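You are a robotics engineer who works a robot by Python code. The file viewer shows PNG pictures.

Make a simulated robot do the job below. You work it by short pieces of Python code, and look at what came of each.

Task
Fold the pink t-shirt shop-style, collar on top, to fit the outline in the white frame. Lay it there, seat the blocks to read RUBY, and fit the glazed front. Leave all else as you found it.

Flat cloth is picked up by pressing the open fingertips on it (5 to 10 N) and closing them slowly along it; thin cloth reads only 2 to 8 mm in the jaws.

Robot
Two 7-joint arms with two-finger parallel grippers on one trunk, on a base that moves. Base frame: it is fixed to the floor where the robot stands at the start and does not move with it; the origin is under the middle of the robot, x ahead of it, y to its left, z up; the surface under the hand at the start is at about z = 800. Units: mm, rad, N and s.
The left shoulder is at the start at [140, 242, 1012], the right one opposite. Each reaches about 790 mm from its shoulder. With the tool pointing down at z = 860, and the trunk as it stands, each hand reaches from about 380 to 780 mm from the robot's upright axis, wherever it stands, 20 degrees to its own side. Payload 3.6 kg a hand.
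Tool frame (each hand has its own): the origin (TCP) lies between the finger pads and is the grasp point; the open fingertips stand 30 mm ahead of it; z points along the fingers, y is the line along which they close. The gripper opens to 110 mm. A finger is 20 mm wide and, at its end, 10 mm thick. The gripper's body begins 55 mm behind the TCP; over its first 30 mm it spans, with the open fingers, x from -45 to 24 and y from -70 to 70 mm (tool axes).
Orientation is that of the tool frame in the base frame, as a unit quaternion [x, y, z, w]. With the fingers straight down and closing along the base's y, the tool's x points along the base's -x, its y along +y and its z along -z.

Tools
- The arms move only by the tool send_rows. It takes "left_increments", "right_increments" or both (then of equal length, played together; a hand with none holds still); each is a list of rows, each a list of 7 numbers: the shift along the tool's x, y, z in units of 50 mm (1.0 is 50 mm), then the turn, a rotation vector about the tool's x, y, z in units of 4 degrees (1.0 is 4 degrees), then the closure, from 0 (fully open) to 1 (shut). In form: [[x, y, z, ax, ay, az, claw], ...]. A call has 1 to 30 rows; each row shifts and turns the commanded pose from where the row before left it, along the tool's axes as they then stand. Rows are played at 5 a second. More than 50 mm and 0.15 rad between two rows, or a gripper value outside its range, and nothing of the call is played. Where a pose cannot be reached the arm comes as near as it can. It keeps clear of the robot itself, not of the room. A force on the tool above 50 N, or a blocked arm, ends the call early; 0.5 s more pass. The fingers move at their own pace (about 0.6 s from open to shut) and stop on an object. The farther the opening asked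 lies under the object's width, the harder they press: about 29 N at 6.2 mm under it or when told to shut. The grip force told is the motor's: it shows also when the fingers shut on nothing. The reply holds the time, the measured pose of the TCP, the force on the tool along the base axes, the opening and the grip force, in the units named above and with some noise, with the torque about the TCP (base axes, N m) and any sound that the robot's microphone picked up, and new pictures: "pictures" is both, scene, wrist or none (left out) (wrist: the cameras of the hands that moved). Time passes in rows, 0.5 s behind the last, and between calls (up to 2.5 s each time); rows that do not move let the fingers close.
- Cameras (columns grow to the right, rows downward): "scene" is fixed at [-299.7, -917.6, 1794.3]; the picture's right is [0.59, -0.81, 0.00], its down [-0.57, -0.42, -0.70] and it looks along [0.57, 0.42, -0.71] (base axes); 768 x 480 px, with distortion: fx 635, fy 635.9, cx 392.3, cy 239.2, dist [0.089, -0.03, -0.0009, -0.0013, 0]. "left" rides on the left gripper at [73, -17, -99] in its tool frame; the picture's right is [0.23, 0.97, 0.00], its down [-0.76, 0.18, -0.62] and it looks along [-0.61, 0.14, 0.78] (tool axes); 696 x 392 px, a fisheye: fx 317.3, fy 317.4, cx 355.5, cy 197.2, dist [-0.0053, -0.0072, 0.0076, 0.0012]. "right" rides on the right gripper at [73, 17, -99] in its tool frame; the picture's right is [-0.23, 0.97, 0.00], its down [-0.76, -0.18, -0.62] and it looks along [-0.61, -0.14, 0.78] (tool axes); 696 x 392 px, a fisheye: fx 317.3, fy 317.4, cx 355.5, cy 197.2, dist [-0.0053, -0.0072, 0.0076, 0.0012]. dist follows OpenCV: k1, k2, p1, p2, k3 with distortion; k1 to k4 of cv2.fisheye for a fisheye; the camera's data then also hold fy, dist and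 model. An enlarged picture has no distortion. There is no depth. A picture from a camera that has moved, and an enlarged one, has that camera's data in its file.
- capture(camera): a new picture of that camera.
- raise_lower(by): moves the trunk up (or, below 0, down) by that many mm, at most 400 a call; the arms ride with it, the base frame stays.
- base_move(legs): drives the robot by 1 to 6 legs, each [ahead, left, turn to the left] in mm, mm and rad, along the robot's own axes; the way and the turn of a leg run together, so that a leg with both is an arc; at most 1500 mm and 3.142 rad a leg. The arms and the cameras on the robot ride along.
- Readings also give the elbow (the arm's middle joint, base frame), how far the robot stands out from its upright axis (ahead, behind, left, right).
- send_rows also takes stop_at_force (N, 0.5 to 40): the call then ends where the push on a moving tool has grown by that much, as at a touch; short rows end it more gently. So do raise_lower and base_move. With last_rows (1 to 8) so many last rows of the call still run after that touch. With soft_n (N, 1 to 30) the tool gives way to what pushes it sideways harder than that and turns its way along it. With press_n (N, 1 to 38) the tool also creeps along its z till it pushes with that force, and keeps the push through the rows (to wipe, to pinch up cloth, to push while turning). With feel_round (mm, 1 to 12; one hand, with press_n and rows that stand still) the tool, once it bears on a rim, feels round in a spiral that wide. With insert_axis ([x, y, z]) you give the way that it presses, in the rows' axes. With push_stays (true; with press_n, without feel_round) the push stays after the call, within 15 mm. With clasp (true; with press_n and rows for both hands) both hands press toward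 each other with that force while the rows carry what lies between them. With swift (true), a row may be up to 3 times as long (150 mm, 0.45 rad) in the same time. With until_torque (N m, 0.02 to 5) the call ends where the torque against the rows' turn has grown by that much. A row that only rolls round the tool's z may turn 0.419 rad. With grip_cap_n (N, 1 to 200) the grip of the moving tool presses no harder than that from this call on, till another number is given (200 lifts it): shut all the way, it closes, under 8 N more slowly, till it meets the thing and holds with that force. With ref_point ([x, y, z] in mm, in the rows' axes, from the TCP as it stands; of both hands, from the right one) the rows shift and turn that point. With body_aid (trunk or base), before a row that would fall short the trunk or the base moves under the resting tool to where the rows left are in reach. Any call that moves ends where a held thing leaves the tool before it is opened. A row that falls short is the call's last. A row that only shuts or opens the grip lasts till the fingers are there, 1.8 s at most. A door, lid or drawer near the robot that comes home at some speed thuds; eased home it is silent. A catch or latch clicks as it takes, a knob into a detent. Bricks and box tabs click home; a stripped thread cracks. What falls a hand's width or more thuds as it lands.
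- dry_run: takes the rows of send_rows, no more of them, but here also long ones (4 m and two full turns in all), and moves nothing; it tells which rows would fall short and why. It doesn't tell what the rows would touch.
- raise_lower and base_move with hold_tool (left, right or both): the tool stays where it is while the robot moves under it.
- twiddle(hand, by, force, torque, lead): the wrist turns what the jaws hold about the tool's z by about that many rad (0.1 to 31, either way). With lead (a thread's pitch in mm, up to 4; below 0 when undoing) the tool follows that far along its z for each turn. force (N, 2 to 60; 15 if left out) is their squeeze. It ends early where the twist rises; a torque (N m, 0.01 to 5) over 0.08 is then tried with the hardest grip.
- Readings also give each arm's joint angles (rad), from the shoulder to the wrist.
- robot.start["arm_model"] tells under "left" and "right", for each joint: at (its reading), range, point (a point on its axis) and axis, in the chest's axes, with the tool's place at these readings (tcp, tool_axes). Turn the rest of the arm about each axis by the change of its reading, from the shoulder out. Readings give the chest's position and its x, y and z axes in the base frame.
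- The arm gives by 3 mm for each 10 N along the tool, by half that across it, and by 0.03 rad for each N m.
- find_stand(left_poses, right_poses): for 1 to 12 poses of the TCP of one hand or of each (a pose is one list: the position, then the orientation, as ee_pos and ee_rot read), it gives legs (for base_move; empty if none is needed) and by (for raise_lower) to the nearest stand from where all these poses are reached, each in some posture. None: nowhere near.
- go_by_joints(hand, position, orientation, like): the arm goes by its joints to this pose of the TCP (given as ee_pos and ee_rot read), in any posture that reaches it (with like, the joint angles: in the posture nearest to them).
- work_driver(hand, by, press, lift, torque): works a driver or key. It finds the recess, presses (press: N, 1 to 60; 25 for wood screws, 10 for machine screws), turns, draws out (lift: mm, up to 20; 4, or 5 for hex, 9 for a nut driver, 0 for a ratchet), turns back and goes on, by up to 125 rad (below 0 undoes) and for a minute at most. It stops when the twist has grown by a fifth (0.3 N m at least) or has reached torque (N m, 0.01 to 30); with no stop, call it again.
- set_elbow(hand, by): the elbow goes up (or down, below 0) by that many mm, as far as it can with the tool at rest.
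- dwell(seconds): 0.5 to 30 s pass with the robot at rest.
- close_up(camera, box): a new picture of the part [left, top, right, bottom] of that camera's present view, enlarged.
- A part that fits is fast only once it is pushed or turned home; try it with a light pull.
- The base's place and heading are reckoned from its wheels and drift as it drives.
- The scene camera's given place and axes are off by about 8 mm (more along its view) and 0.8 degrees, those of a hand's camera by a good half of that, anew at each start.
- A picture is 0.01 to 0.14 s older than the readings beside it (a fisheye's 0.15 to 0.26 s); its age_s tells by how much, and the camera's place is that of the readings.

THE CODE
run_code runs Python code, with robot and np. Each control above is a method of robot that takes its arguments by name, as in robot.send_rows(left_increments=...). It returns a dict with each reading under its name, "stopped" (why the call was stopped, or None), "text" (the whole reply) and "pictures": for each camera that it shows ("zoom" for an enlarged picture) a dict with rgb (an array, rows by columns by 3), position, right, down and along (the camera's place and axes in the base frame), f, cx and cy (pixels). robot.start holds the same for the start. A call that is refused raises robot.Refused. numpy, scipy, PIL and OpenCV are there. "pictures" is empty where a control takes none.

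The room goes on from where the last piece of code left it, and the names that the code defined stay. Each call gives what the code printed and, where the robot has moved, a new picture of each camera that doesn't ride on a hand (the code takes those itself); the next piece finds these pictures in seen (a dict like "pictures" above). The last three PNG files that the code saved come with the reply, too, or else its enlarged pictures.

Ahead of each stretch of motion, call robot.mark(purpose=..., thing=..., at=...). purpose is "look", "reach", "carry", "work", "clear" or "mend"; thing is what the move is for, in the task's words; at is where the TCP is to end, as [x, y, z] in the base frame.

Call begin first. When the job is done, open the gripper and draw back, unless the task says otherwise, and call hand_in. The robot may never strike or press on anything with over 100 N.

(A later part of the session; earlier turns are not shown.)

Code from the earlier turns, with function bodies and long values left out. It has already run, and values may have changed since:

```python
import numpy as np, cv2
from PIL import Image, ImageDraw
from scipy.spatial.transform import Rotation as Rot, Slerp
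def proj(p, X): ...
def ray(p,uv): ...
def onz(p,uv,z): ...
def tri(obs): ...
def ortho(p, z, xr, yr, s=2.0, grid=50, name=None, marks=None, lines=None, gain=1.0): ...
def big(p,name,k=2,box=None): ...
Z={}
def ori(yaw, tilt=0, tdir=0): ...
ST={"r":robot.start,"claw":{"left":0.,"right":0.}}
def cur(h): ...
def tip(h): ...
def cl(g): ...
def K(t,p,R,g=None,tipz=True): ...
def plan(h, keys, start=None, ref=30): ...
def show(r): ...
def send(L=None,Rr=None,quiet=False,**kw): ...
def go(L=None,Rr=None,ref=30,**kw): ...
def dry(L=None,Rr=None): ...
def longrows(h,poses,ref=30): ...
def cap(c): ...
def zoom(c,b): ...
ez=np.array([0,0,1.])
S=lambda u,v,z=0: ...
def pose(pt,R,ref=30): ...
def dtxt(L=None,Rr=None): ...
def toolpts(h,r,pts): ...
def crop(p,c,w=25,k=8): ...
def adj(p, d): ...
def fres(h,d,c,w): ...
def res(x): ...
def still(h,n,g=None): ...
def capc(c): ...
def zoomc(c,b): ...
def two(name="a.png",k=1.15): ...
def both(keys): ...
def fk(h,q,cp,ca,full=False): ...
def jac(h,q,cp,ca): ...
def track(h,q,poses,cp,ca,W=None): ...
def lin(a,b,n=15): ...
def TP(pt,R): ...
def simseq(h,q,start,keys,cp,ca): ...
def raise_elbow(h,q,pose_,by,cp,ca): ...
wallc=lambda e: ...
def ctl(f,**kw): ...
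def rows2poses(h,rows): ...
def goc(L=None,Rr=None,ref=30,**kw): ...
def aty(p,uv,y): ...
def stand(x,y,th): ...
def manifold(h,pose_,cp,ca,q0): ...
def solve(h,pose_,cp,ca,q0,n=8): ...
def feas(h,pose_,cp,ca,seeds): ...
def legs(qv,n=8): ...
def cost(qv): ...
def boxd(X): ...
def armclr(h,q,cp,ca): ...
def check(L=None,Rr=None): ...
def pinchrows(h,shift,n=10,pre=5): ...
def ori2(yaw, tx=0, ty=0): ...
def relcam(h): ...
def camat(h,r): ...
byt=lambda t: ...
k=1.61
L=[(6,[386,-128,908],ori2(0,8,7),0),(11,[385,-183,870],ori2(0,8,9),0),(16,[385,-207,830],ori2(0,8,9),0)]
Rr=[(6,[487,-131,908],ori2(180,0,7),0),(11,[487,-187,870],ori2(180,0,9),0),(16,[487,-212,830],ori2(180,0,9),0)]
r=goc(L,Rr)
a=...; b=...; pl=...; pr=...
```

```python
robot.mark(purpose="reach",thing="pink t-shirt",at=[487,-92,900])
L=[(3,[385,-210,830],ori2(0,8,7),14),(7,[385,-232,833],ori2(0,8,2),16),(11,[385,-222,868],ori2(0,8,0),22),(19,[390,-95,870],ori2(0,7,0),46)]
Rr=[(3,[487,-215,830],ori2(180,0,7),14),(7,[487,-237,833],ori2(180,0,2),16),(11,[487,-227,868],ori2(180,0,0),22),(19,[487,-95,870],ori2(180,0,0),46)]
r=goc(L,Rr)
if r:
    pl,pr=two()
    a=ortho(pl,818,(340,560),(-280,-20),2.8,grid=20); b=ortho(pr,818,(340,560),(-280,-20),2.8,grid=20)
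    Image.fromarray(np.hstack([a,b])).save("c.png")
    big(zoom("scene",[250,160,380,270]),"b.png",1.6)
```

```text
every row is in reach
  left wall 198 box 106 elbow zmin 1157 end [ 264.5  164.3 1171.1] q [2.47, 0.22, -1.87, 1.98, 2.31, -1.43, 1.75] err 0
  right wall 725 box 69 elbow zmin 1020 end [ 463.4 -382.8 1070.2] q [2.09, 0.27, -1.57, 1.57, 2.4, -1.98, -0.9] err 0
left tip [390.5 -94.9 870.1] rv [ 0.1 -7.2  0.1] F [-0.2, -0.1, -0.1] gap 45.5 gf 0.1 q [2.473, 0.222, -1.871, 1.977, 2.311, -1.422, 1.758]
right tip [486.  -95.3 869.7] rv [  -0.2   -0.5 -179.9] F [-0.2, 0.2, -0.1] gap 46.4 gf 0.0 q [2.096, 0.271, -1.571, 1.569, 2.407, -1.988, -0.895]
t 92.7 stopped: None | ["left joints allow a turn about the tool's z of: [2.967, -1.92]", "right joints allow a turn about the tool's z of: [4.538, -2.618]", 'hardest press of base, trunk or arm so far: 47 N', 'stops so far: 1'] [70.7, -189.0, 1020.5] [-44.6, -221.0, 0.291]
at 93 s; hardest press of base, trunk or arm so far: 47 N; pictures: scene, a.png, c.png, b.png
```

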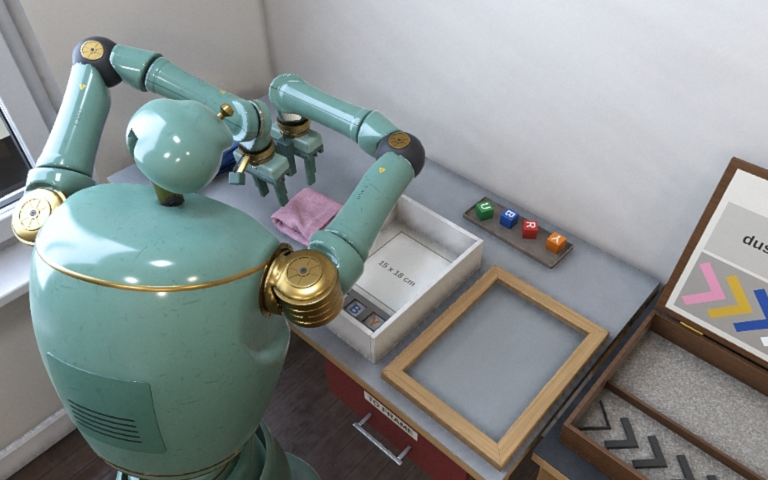

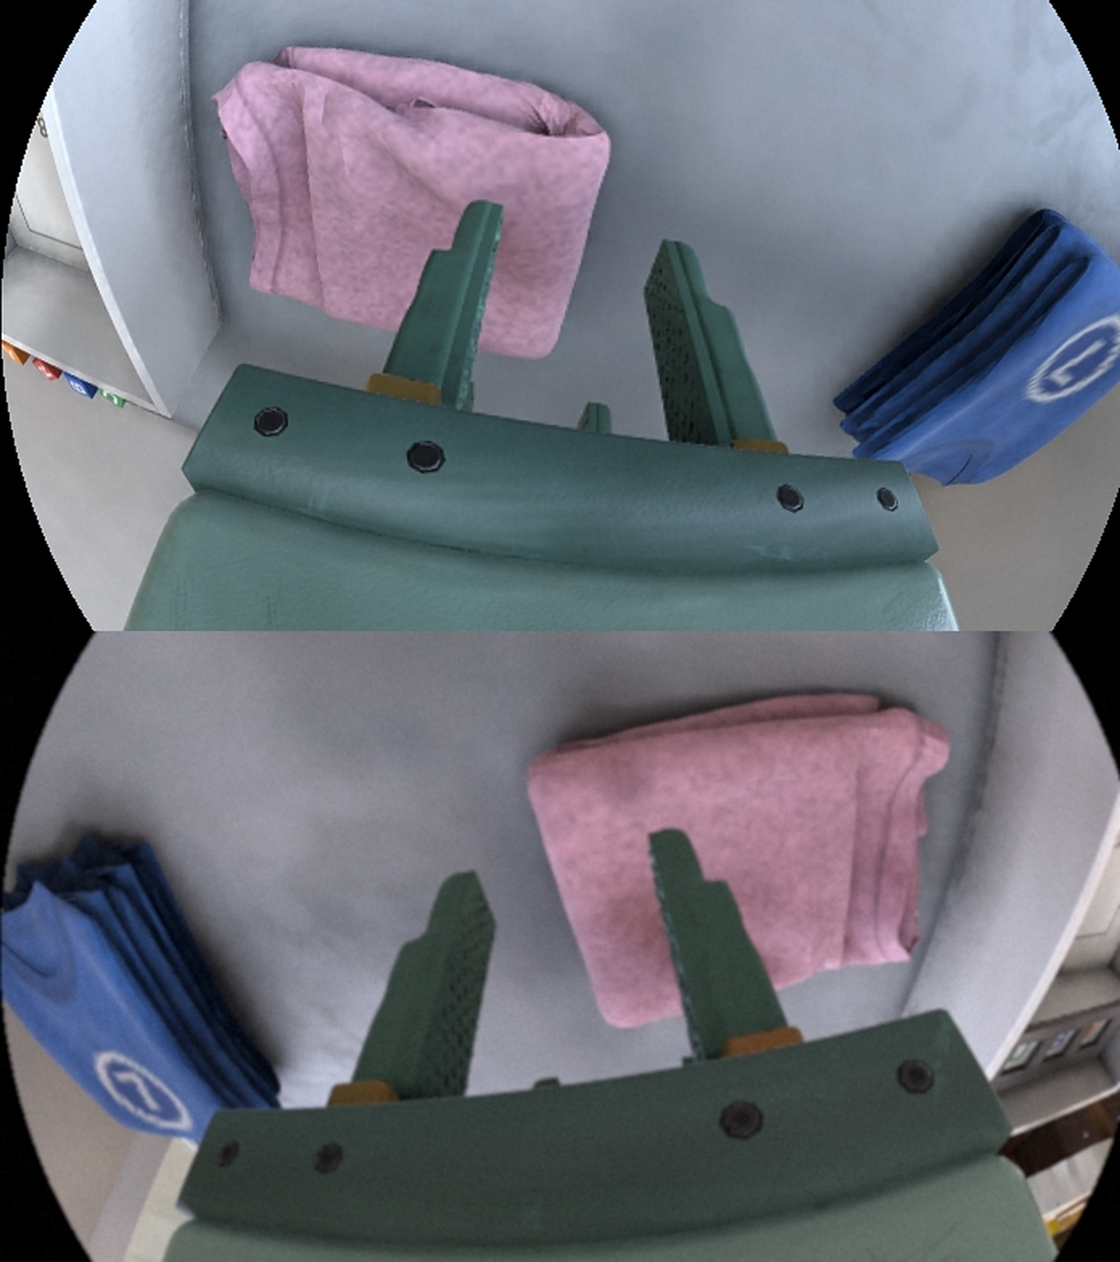

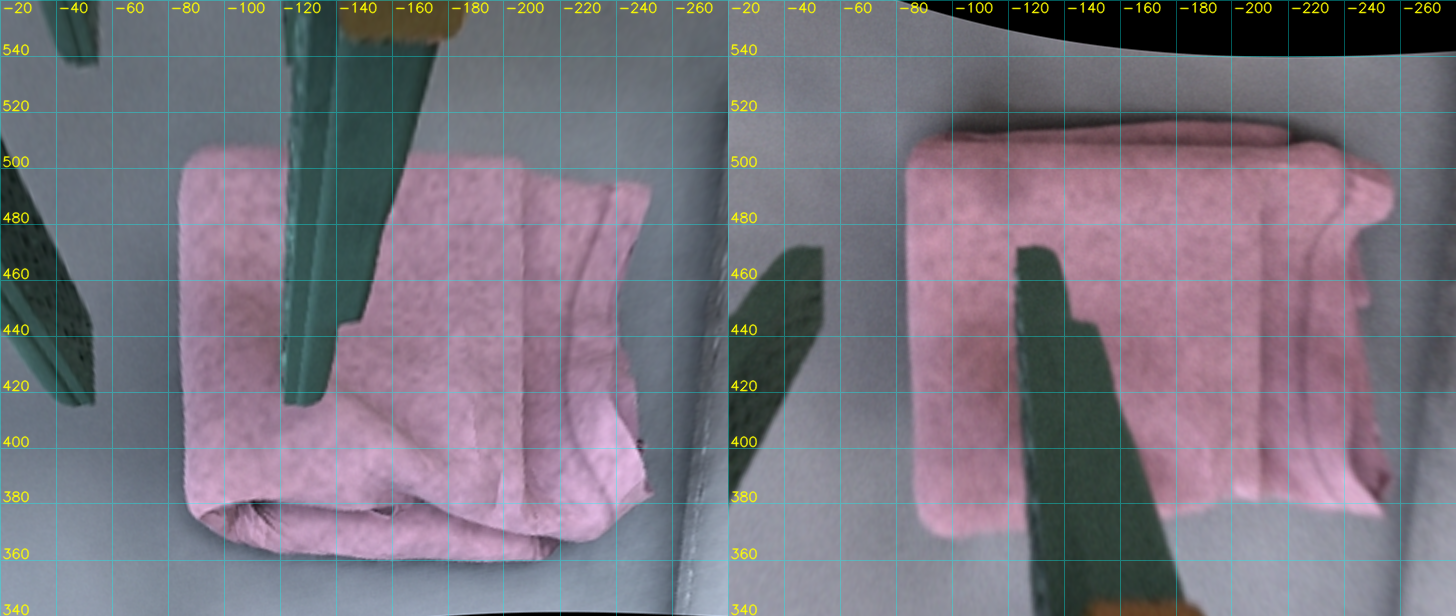

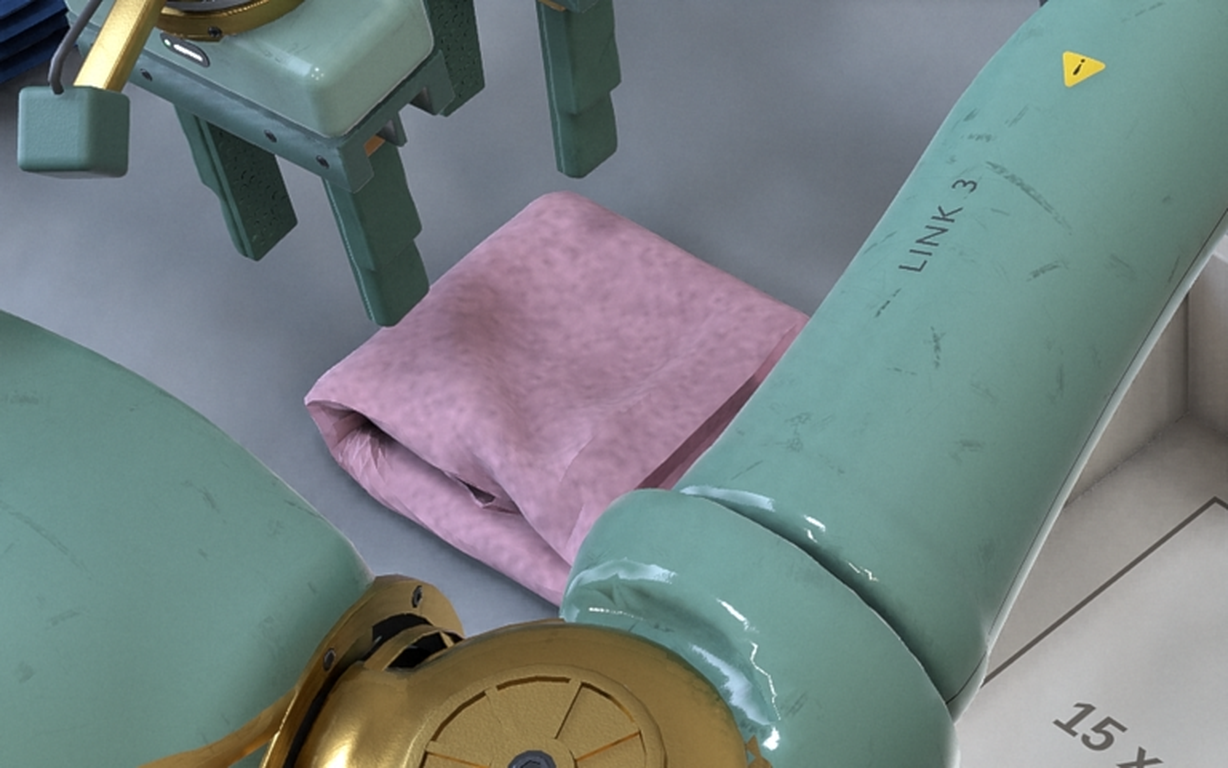

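```python
robot.mark(purpose="reach",thing="pink t-shirt",at=[488,-96,836])
r=goc([(7,[392,-97,818],ori2(0,6),36)],[(7,[488,-96,818],ori2(180,0,0),36)])
if r and not r["stopped"]:
    robot.mark(purpose="carry",thing="pink t-shirt",at=[488,-104,836])
    r=send(pinchrows("left",[0,-8,0],8,8),pinchrows("right",[0,-8,0],8,8),press_n=7)
    pl,pr=two()
    A=zoomc("left",[290,70,450,200]); B=zoomc("right",[270,70,430,200])
    Image.fromarray(np.hstack([A["rgb"],B["rgb"]])).save("b.png")
    big(zoom("scene",[250,160,380,270]),"c.png",1.6)
```

```text
every row is in reach
  left wall 198 box 173 elbow zmin 1142 end [ 283.4  159.  1141.5] q [2.36, 0.19, -1.93, 1.98, 2.17, -1.35, 1.78] err 0
  right wall 724 box 78 elbow zmin 1035 end [ 468.  -384.8 1034.9] q [1.98, 0.28, -1.58, 1.6, 2.26, -1.92, -0.92] err 0
left tip [392.4 -96.9 818.6] rv [-0.1 -6.1 -0.3] F [-0.1, -0.1, 0.3] gap 37.7 gf 0.1 q [2.365, 0.19, -1.932, 1.979, 2.171, -1.351, 1.772]
right tip [489.  -95.6 818.2] rv [   0.2   -0.2 -180. ] F [-0.3, 0.0, 0.2] gap 37.4 gf 0.1 q [1.981, 0.281, -1.583, 1.595, 2.257, -1.92, -0.92]
t 94.5 stopped: None | ["left joints allow a turn about the tool's z of: [2.967, -2.094]", "right joints allow a turn about the tool's z of: [4.712, -2.618]", 'hardest press of base, trunk or arm so far: 47 N', 'stops so far: 1'] [70.7, -189.0, 1020.6] [-44.6, -221.0, 0.291]
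left tip [ 393.7 -104.9  807.1] rv [ 0.  -6.4 -0.5] F [0.1, 2.1, 8.4] gap 7.5 gf 16.7 q [2.342, 0.155, -1.944, 1.963, 2.136, -1.333, 1.791]
right tip [ 487.8 -102.4  810.9] rv [   0.4    0.9 -180. ] F [-0.4, 2.3, 6.0] gap 7.8 gf 14.3 q [1.96, 0.312, -1.58, 1.634, 2.224, -1.901, -0.922]
t 98.3 stopped: None | ["left joints allow a turn about the tool's z of: [2.967, -2.094]", "right joints allow a turn about the tool's z of: [4.712, -2.618]", 'hardest press of base, trunk or arm so far: 47 N', 'stops so far: 1'] [69.8, -189.0, 1020.8] [-44.7, -221.0, 0.291]
at 98 s; hardest press of base, trunk or arm so far: 47 N; pictures: scene, a.png, b.png, c.png
```

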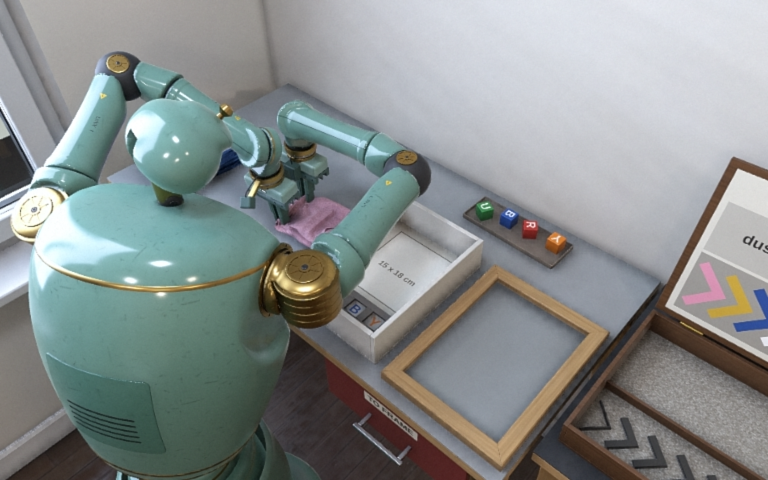

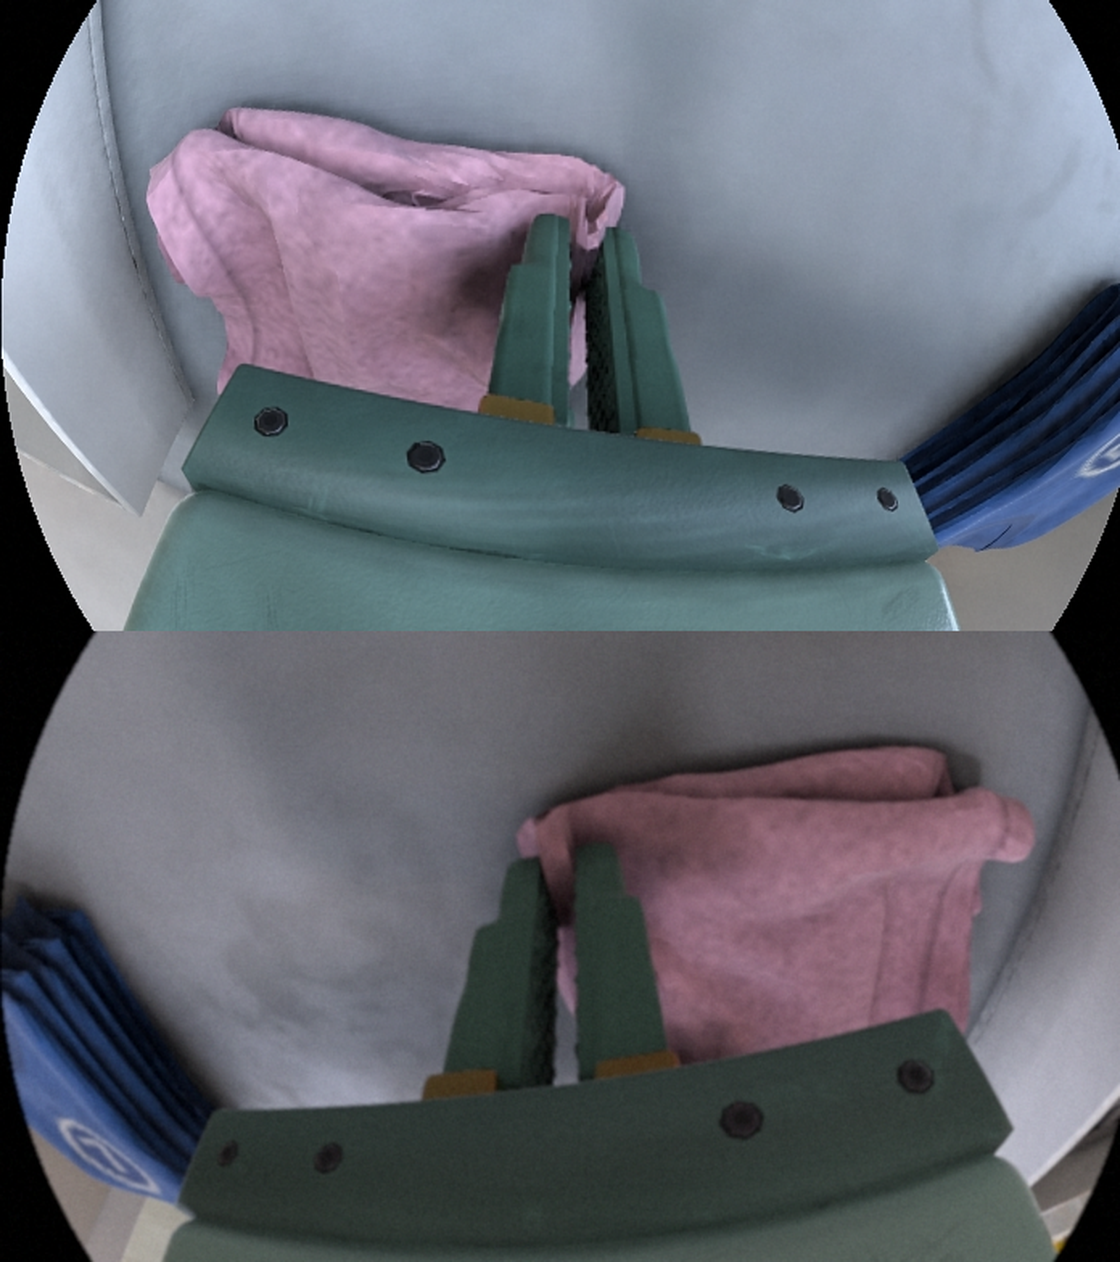

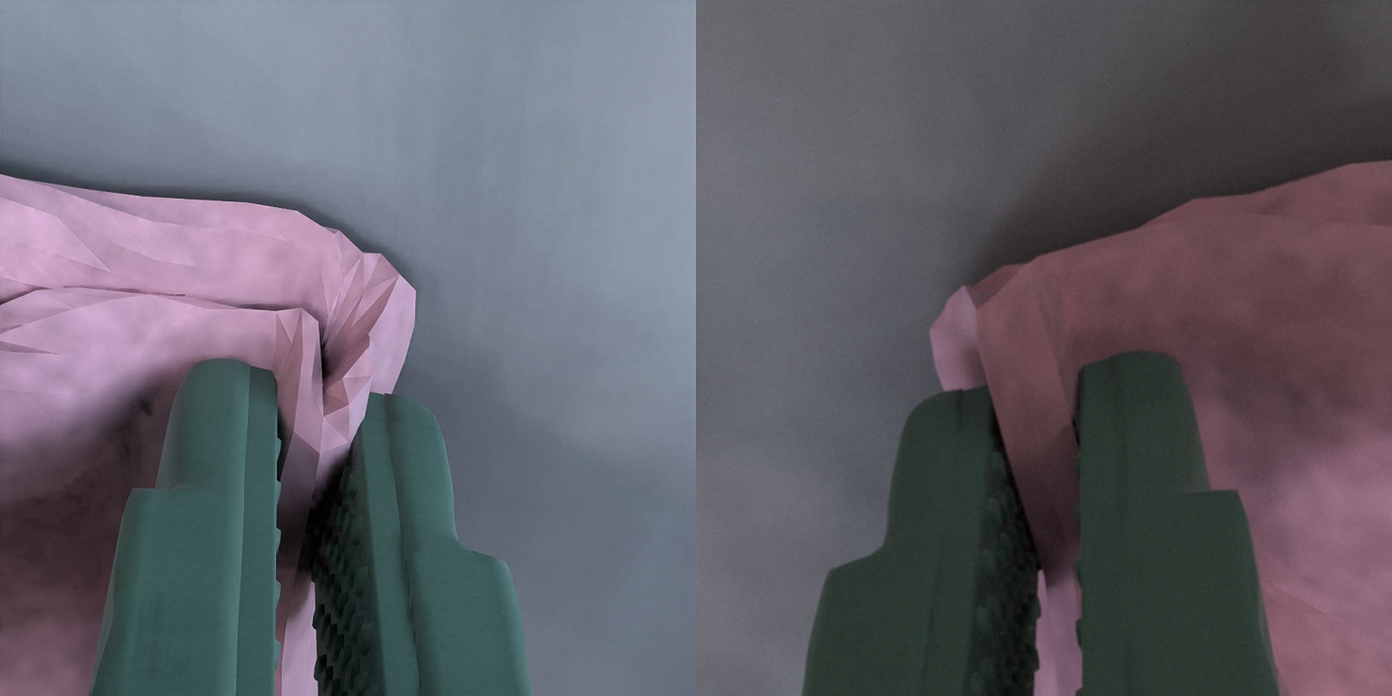

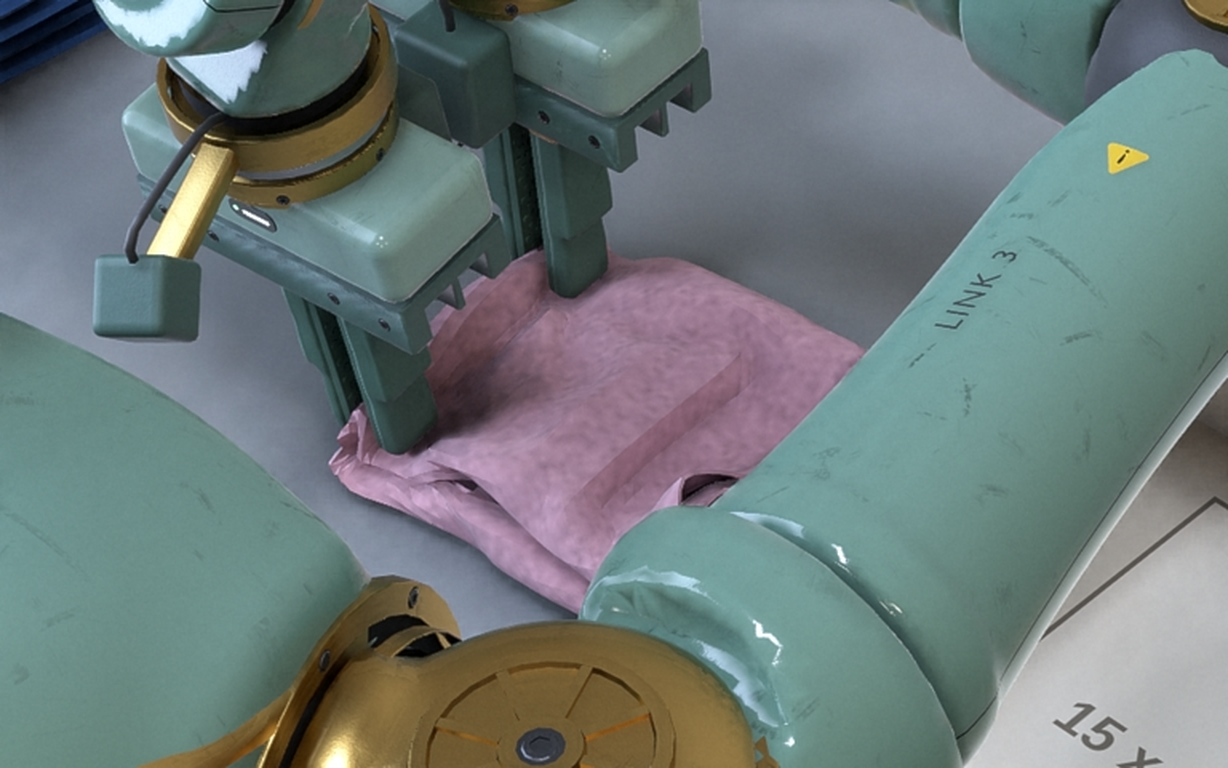

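```python
def emu(st):
    # map a pose meant for stand st into the present base pose
    x,y,th=ST["r"]["robot x, y, heading"]; Rz=Rot.from_euler("z",th-np.radians(st[2]))
    return lambda p,R:(Rz.apply(np.array(p,float)-[st[0],st[1],0])+[x,y,0],Rz*R)
def pair(c,yaw,lean,ldir,half=47.5,out=(6,0)):
    # c: mid of the fingertips; yaw: of the pair (0 = as picked up); lean toward azimuth ldir
    Rz=Rot.from_euler("z",yaw,degrees=True); a=np.radians(ldir); T=Rot.from_rotvec(np.array([np.sin(a),-np.cos(a),0])*np.radians(lean))
    c=np.array(c,float)
    return (c+Rz.apply([-half,0,0]),T*Rz*ori2(0,out[0])),(c+Rz.apply([half,0,0]),T*Rz*ori2(180,-out[1]))
BA=-5.7; ea=np.array([np.cos(np.radians(BA)),np.sin(np.radians(BA)),0]); eb=np.array([-ea[1],ea[0],0])
OC=np.array([436,-416,0.])
for st in [(-80,-460,15),(-80,-460,5),(-75,-420,10),(-75,-420,0),(-70,-380,5)]:
    f=emu(st)
    pre=[pair([441,-104,900],0,5,0),pair([470,-100,1000],-30,15,0)]
    for lt in (25,35):
        seq=[pair(OC+ea*80+ez*1062,-90+BA,lt,BA),pair(OC+ea*85+ez*985,-90+BA,lt,BA),pair(OC+ea*10+ez*915,-90+BA,25,BA),pair(OC-ea*70+ez*835,-90+BA,20,BA),pair(OC-ea*85+ez*900,-90+BA,5,BA)]
        Lp=[p[0] for p in pre]+[f(*p[0]) for p in seq]; Rp=[p[1] for p in pre]+[f(*p[1]) for p in seq]
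        print(st,lt,Lp[2][0],dtxt(longrows("left",Lp),longrows("right",Rp)))
ortho(Z["bl"],836,(620,740),(-680,-410),5,grid=20,name="a.png");
```

```text
(-80, -460, 15) 25 [ 552.9 -120.2 1062. ] every row is in reach
(-80, -460, 15) 35 [ 552.9 -120.2 1062. ] every row is in reach
(-80, -460, 5) 25 [ 526.3  -17.9 1062. ] every row is in reach
(-80, -460, 5) 35 [ 526.3  -17.9 1062. ] every row is in reach
(-75, -420, 10) 25 [ 541.6 -108.8 1062. ] every row is in reach
(-75, -420, 10) 35 [ 541.6 -108.8 1062. ] every row is in reach
(-75, -420, 0) 25 [ 513.2   -8.7 1062. ] every row is in reach
(-75, -420, 0) 35 [ 513.2   -8.7 1062. ] every row is in reach
(-70, -380, 5) 25 [ 532.7  -98.3 1062. ] every row is in reach
(-70, -380, 5) 35 [ 532.7  -98.3 1062. ] every row is in reach
at 98 s; hardest press of base, trunk or arm so far: 47 N; pictures: scene, a.png
```

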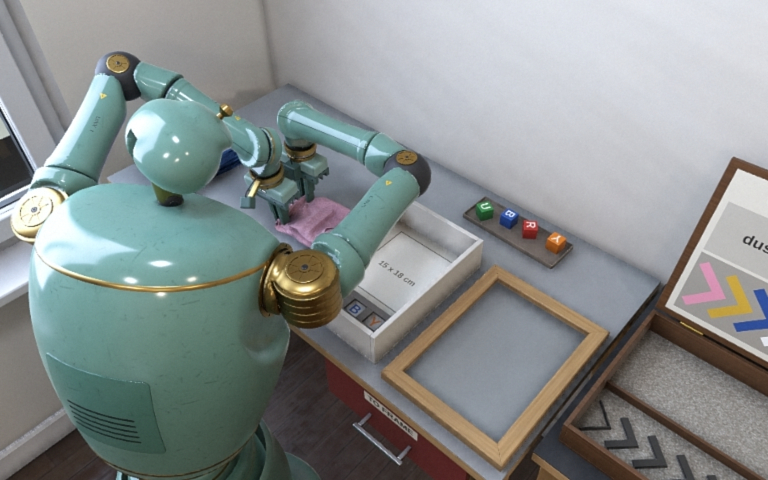

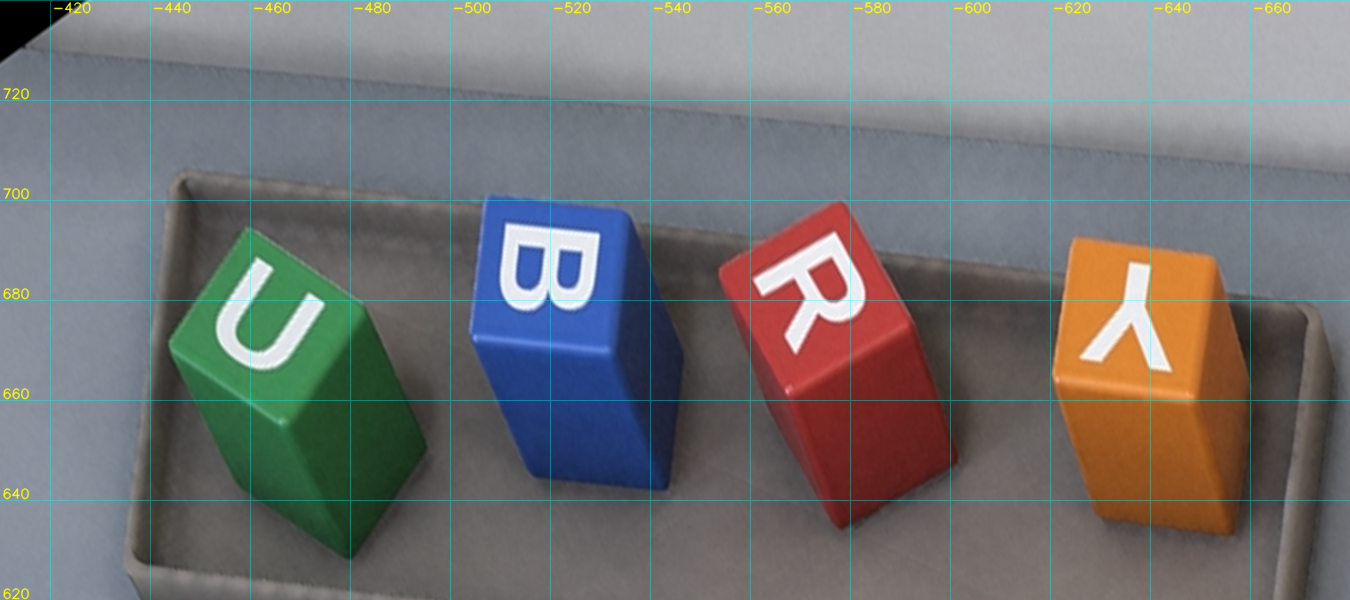

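```python
robot.mark(purpose="carry",thing="pink t-shirt",at=[532,-205,1090])
ks=[(5,pair([441,-122,862],0,0,0)),(12,pair([452,-165,985],-3,8,0)),(21,pair([500,-165,1045],-52,17,BA)),(30,pair([545,-160,1066],-90+BA,26,BA))]
L=[(t,*p[0],0) for t,p in ks]; Rr=[(t,*p[1],0) for t,p in ks]
r=goc(L,Rr)
if r:
    pl,pr=two()
    big(zoom("scene",[260,30,460,230]),"b.png",1.6)
```

```text
every row is in reach
  left wall 209 box 162 elbow zmin 1133 end [ 298.3  124.5 1132.9] q [2.27, 0.07, -1.23, 1.26, 2.2, -2.01, -0.08] err 0
  right wall 736 box 78 elbow zmin 1031 end [ 363.6 -474.8 1241.6] q [2.84, 0.47, -1.97, 1.71, 2.51, -1.85, 0.48] err 0
left tip [ 551.4 -113.4 1062.2] rv [ 14.3 -26.1 -95. ] F [-1.1, -3.8, 0.2] gap 6.4 gf 14.3 q [2.238, 0.056, -1.187, 1.258, 2.189, -2.054, -0.054]
right tip [ 541.  -206.8 1062.7] rv [-21.4 -18.9  82.8] F [0.9, 4.5, -0.5] gap 7.0 gf 11.4 q [2.719, 0.499, -1.803, 1.712, 2.499, -2.016, 0.611]
t 104.7 stopped: None | ["left joints allow a turn about the tool's z of: [3.316, -2.618]", "right joints allow a turn about the tool's z of: [2.618, -4.189]", 'hardest press of base, trunk or arm so far: 47 N', 'stops so far: 1'] [70.7, -189.0, 1020.1] [-44.6, -221.0, 0.291]
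at 105 s; hardest press of base, trunk or arm so far: 47 N; pictures: scene, a.png, b.png
```

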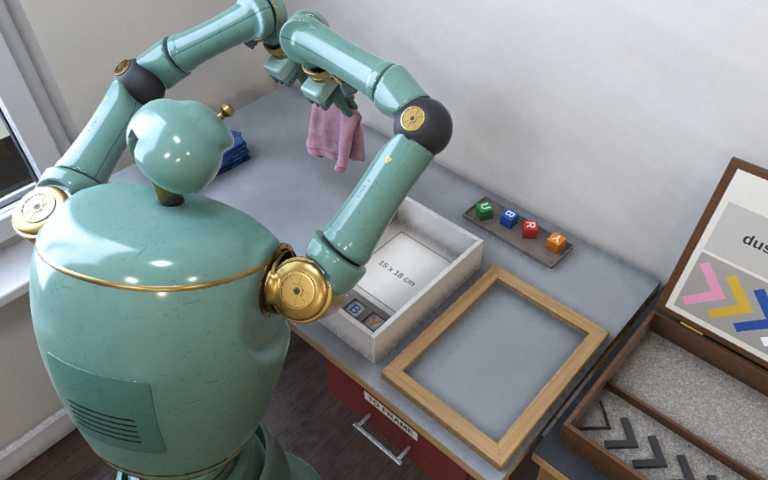

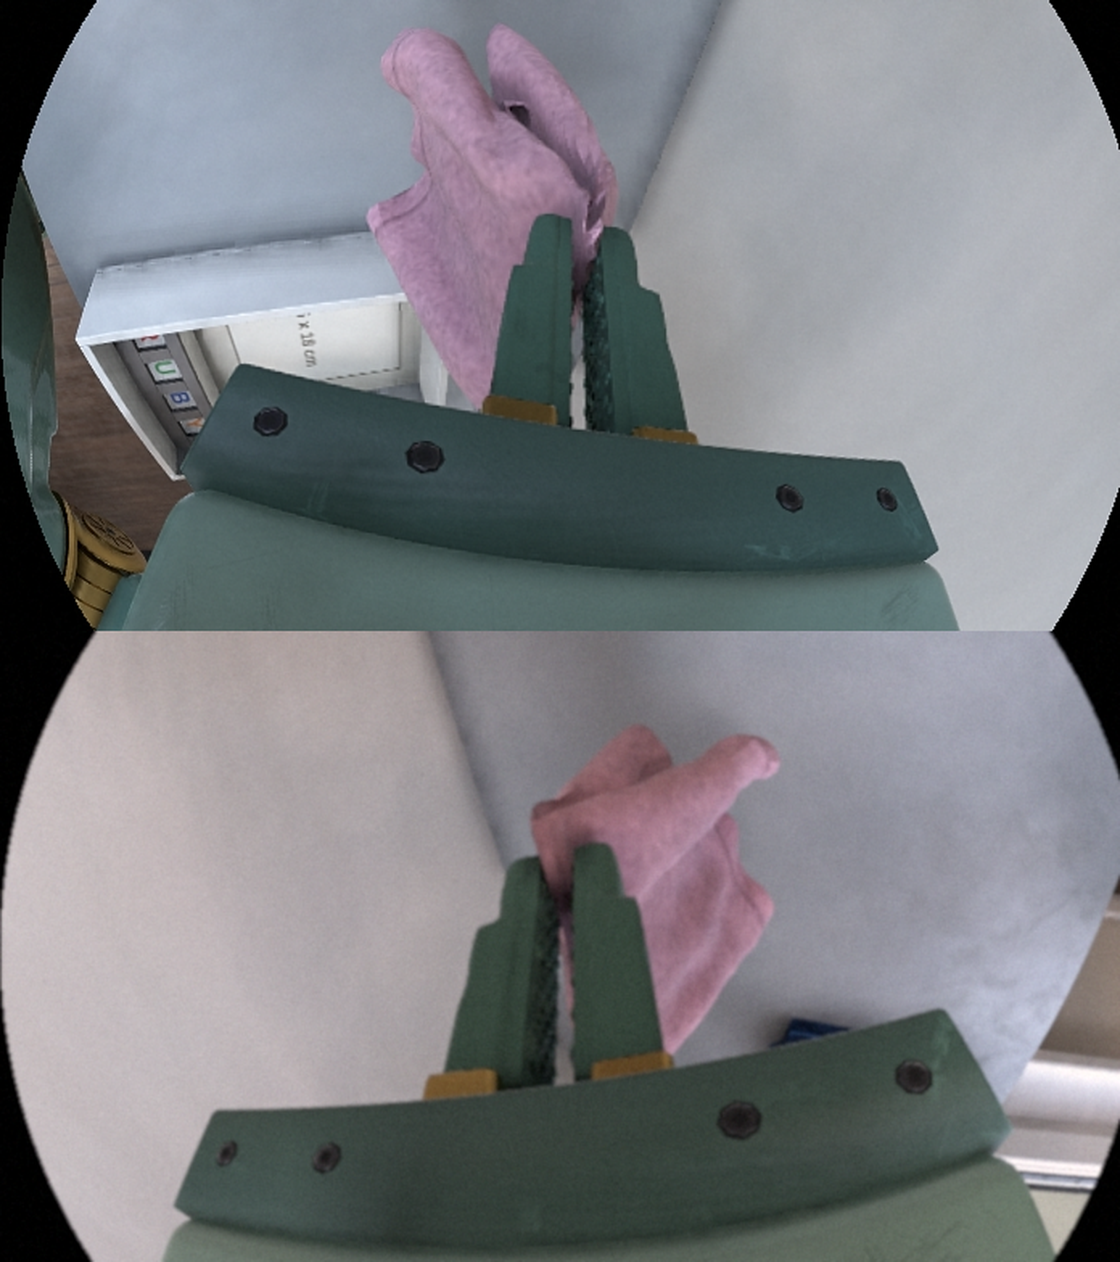

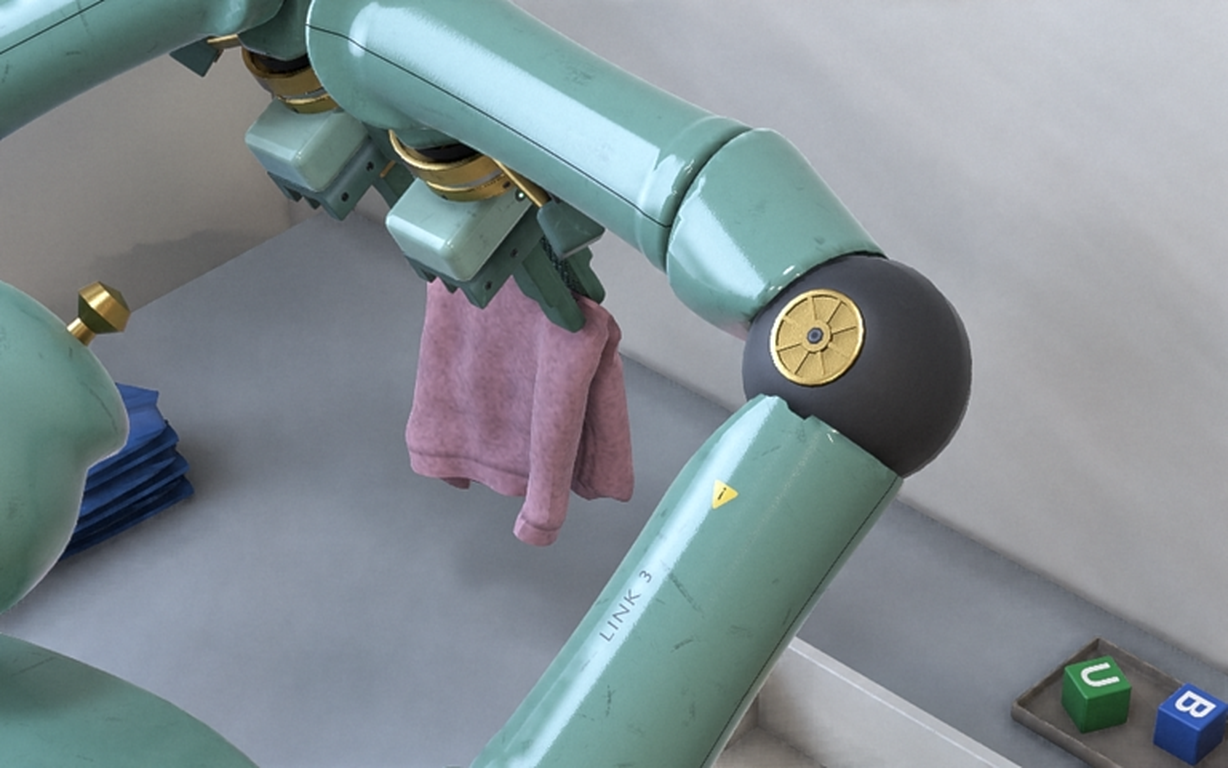

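```python
k=1.61
A=zoomc("left",[200,0,420,190]); B=zoomc("right",[310,30,510,220])
Image.fromarray(np.hstack([A["rgb"],B["rgb"]])).save("a.png")
Lk=lambda u,v:(pl,(u/k,v/k)); Rk=lambda u,v:(pr,(u/k,(v-631)/k))
print("hem right",tri([Lk(369,213),Rk(778,762)]))
print("hem left",tri([Lk(384,68),Rk(772,908)]))
print(tip("left"),tip("right"))
sz=zoom("scene",[290,80,390,190]); big(sz,"b.png",1.6)
```

```text
hem right (array([ 499.2, -187.1,  923.7]), [1.7, 1.7])
hem left (array([ 513. , -102.4,  927.1]), [1.7, 1.7])
[ 551.4 -113.4 1062.2] [ 541.  -206.8 1062.7]
at 105 s; hardest press of base, trunk or arm so far: 47 N; pictures: a.png, b.png
```

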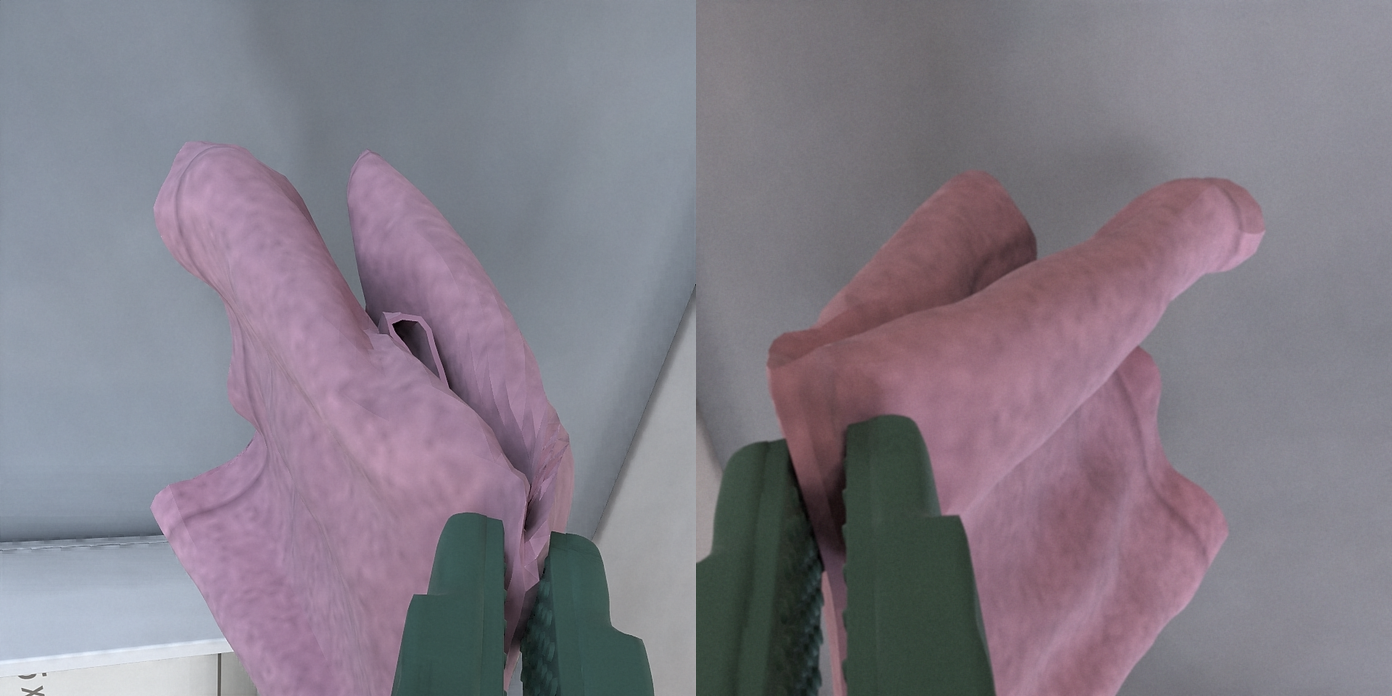

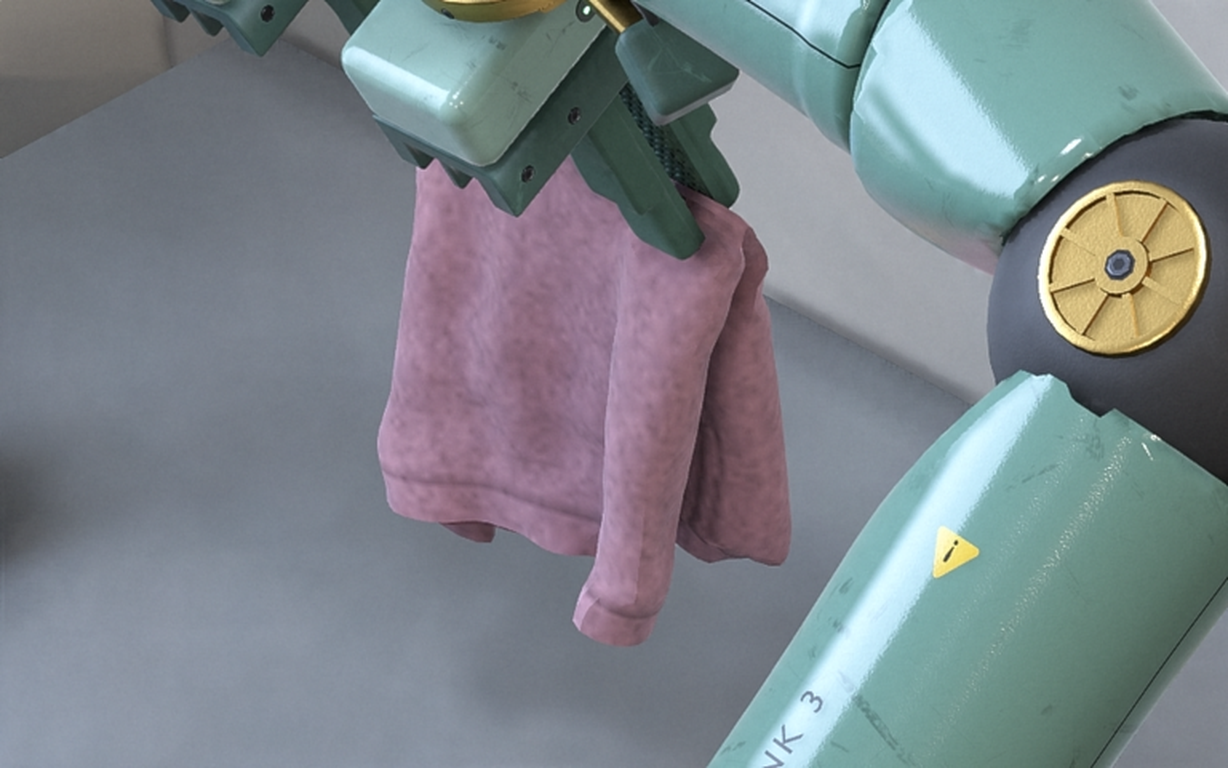

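```python
def drive_to(x,y,thd,**kw):
    x0,y0,t0=ST["r"]["robot x, y, heading"]; dt=np.radians(thd)-t0
    d=Rot.from_euler("z",-t0-dt/2).apply([x-x0,y-y0,0])[:2]/(np.sinc(dt/2/np.pi))
    return ctl(robot.base_move,legs=[[float(d[0]),float(d[1]),float(dt)]],**kw)
robot.mark(purpose="carry",thing="pink t-shirt",at=[495,-470,1090])
r=drive_to(-78,-485,16.7)
pl,pr=two()
a=ortho(pl,812,(220,620),(-600,-240),1.9,grid=20); b=ortho(pr,812,(220,620),(-600,-240),1.9,grid=20)
Image.fromarray(np.hstack([a,b])).save("c.png")
```

```text
left tip [ 516.4 -377.  1062.5] rv [ 14.5 -26.1 -94.8] F [-1.2, -3.8, 0.0] gap 6.4 gf 14.7 q [2.238, 0.056, -1.187, 1.258, 2.189, -2.054, -0.054]
right tip [ 506.5 -470.1 1062.9] rv [-21.3 -19.1  82.9] F [0.4, 4.0, -0.9] gap 7.0 gf 11.3 q [2.717, 0.499, -1.801, 1.712, 2.498, -2.014, 0.611]
t 107.7 stopped: None | ['hardest press of base, trunk or arm so far: 47 N', 'stops so far: 1'] [36.0, -454.5, 1020.1] [-79.0, -488.6, 0.297]
elbows [267.0, -142.2, 1124.0] [354.0, -740.9, 1216.9] wall 504 [630.0, 320.0, 310.0, 430.0]
at 108 s; hardest press of base, trunk or arm so far: 47 N; pictures: scene, a.png, c.png
```

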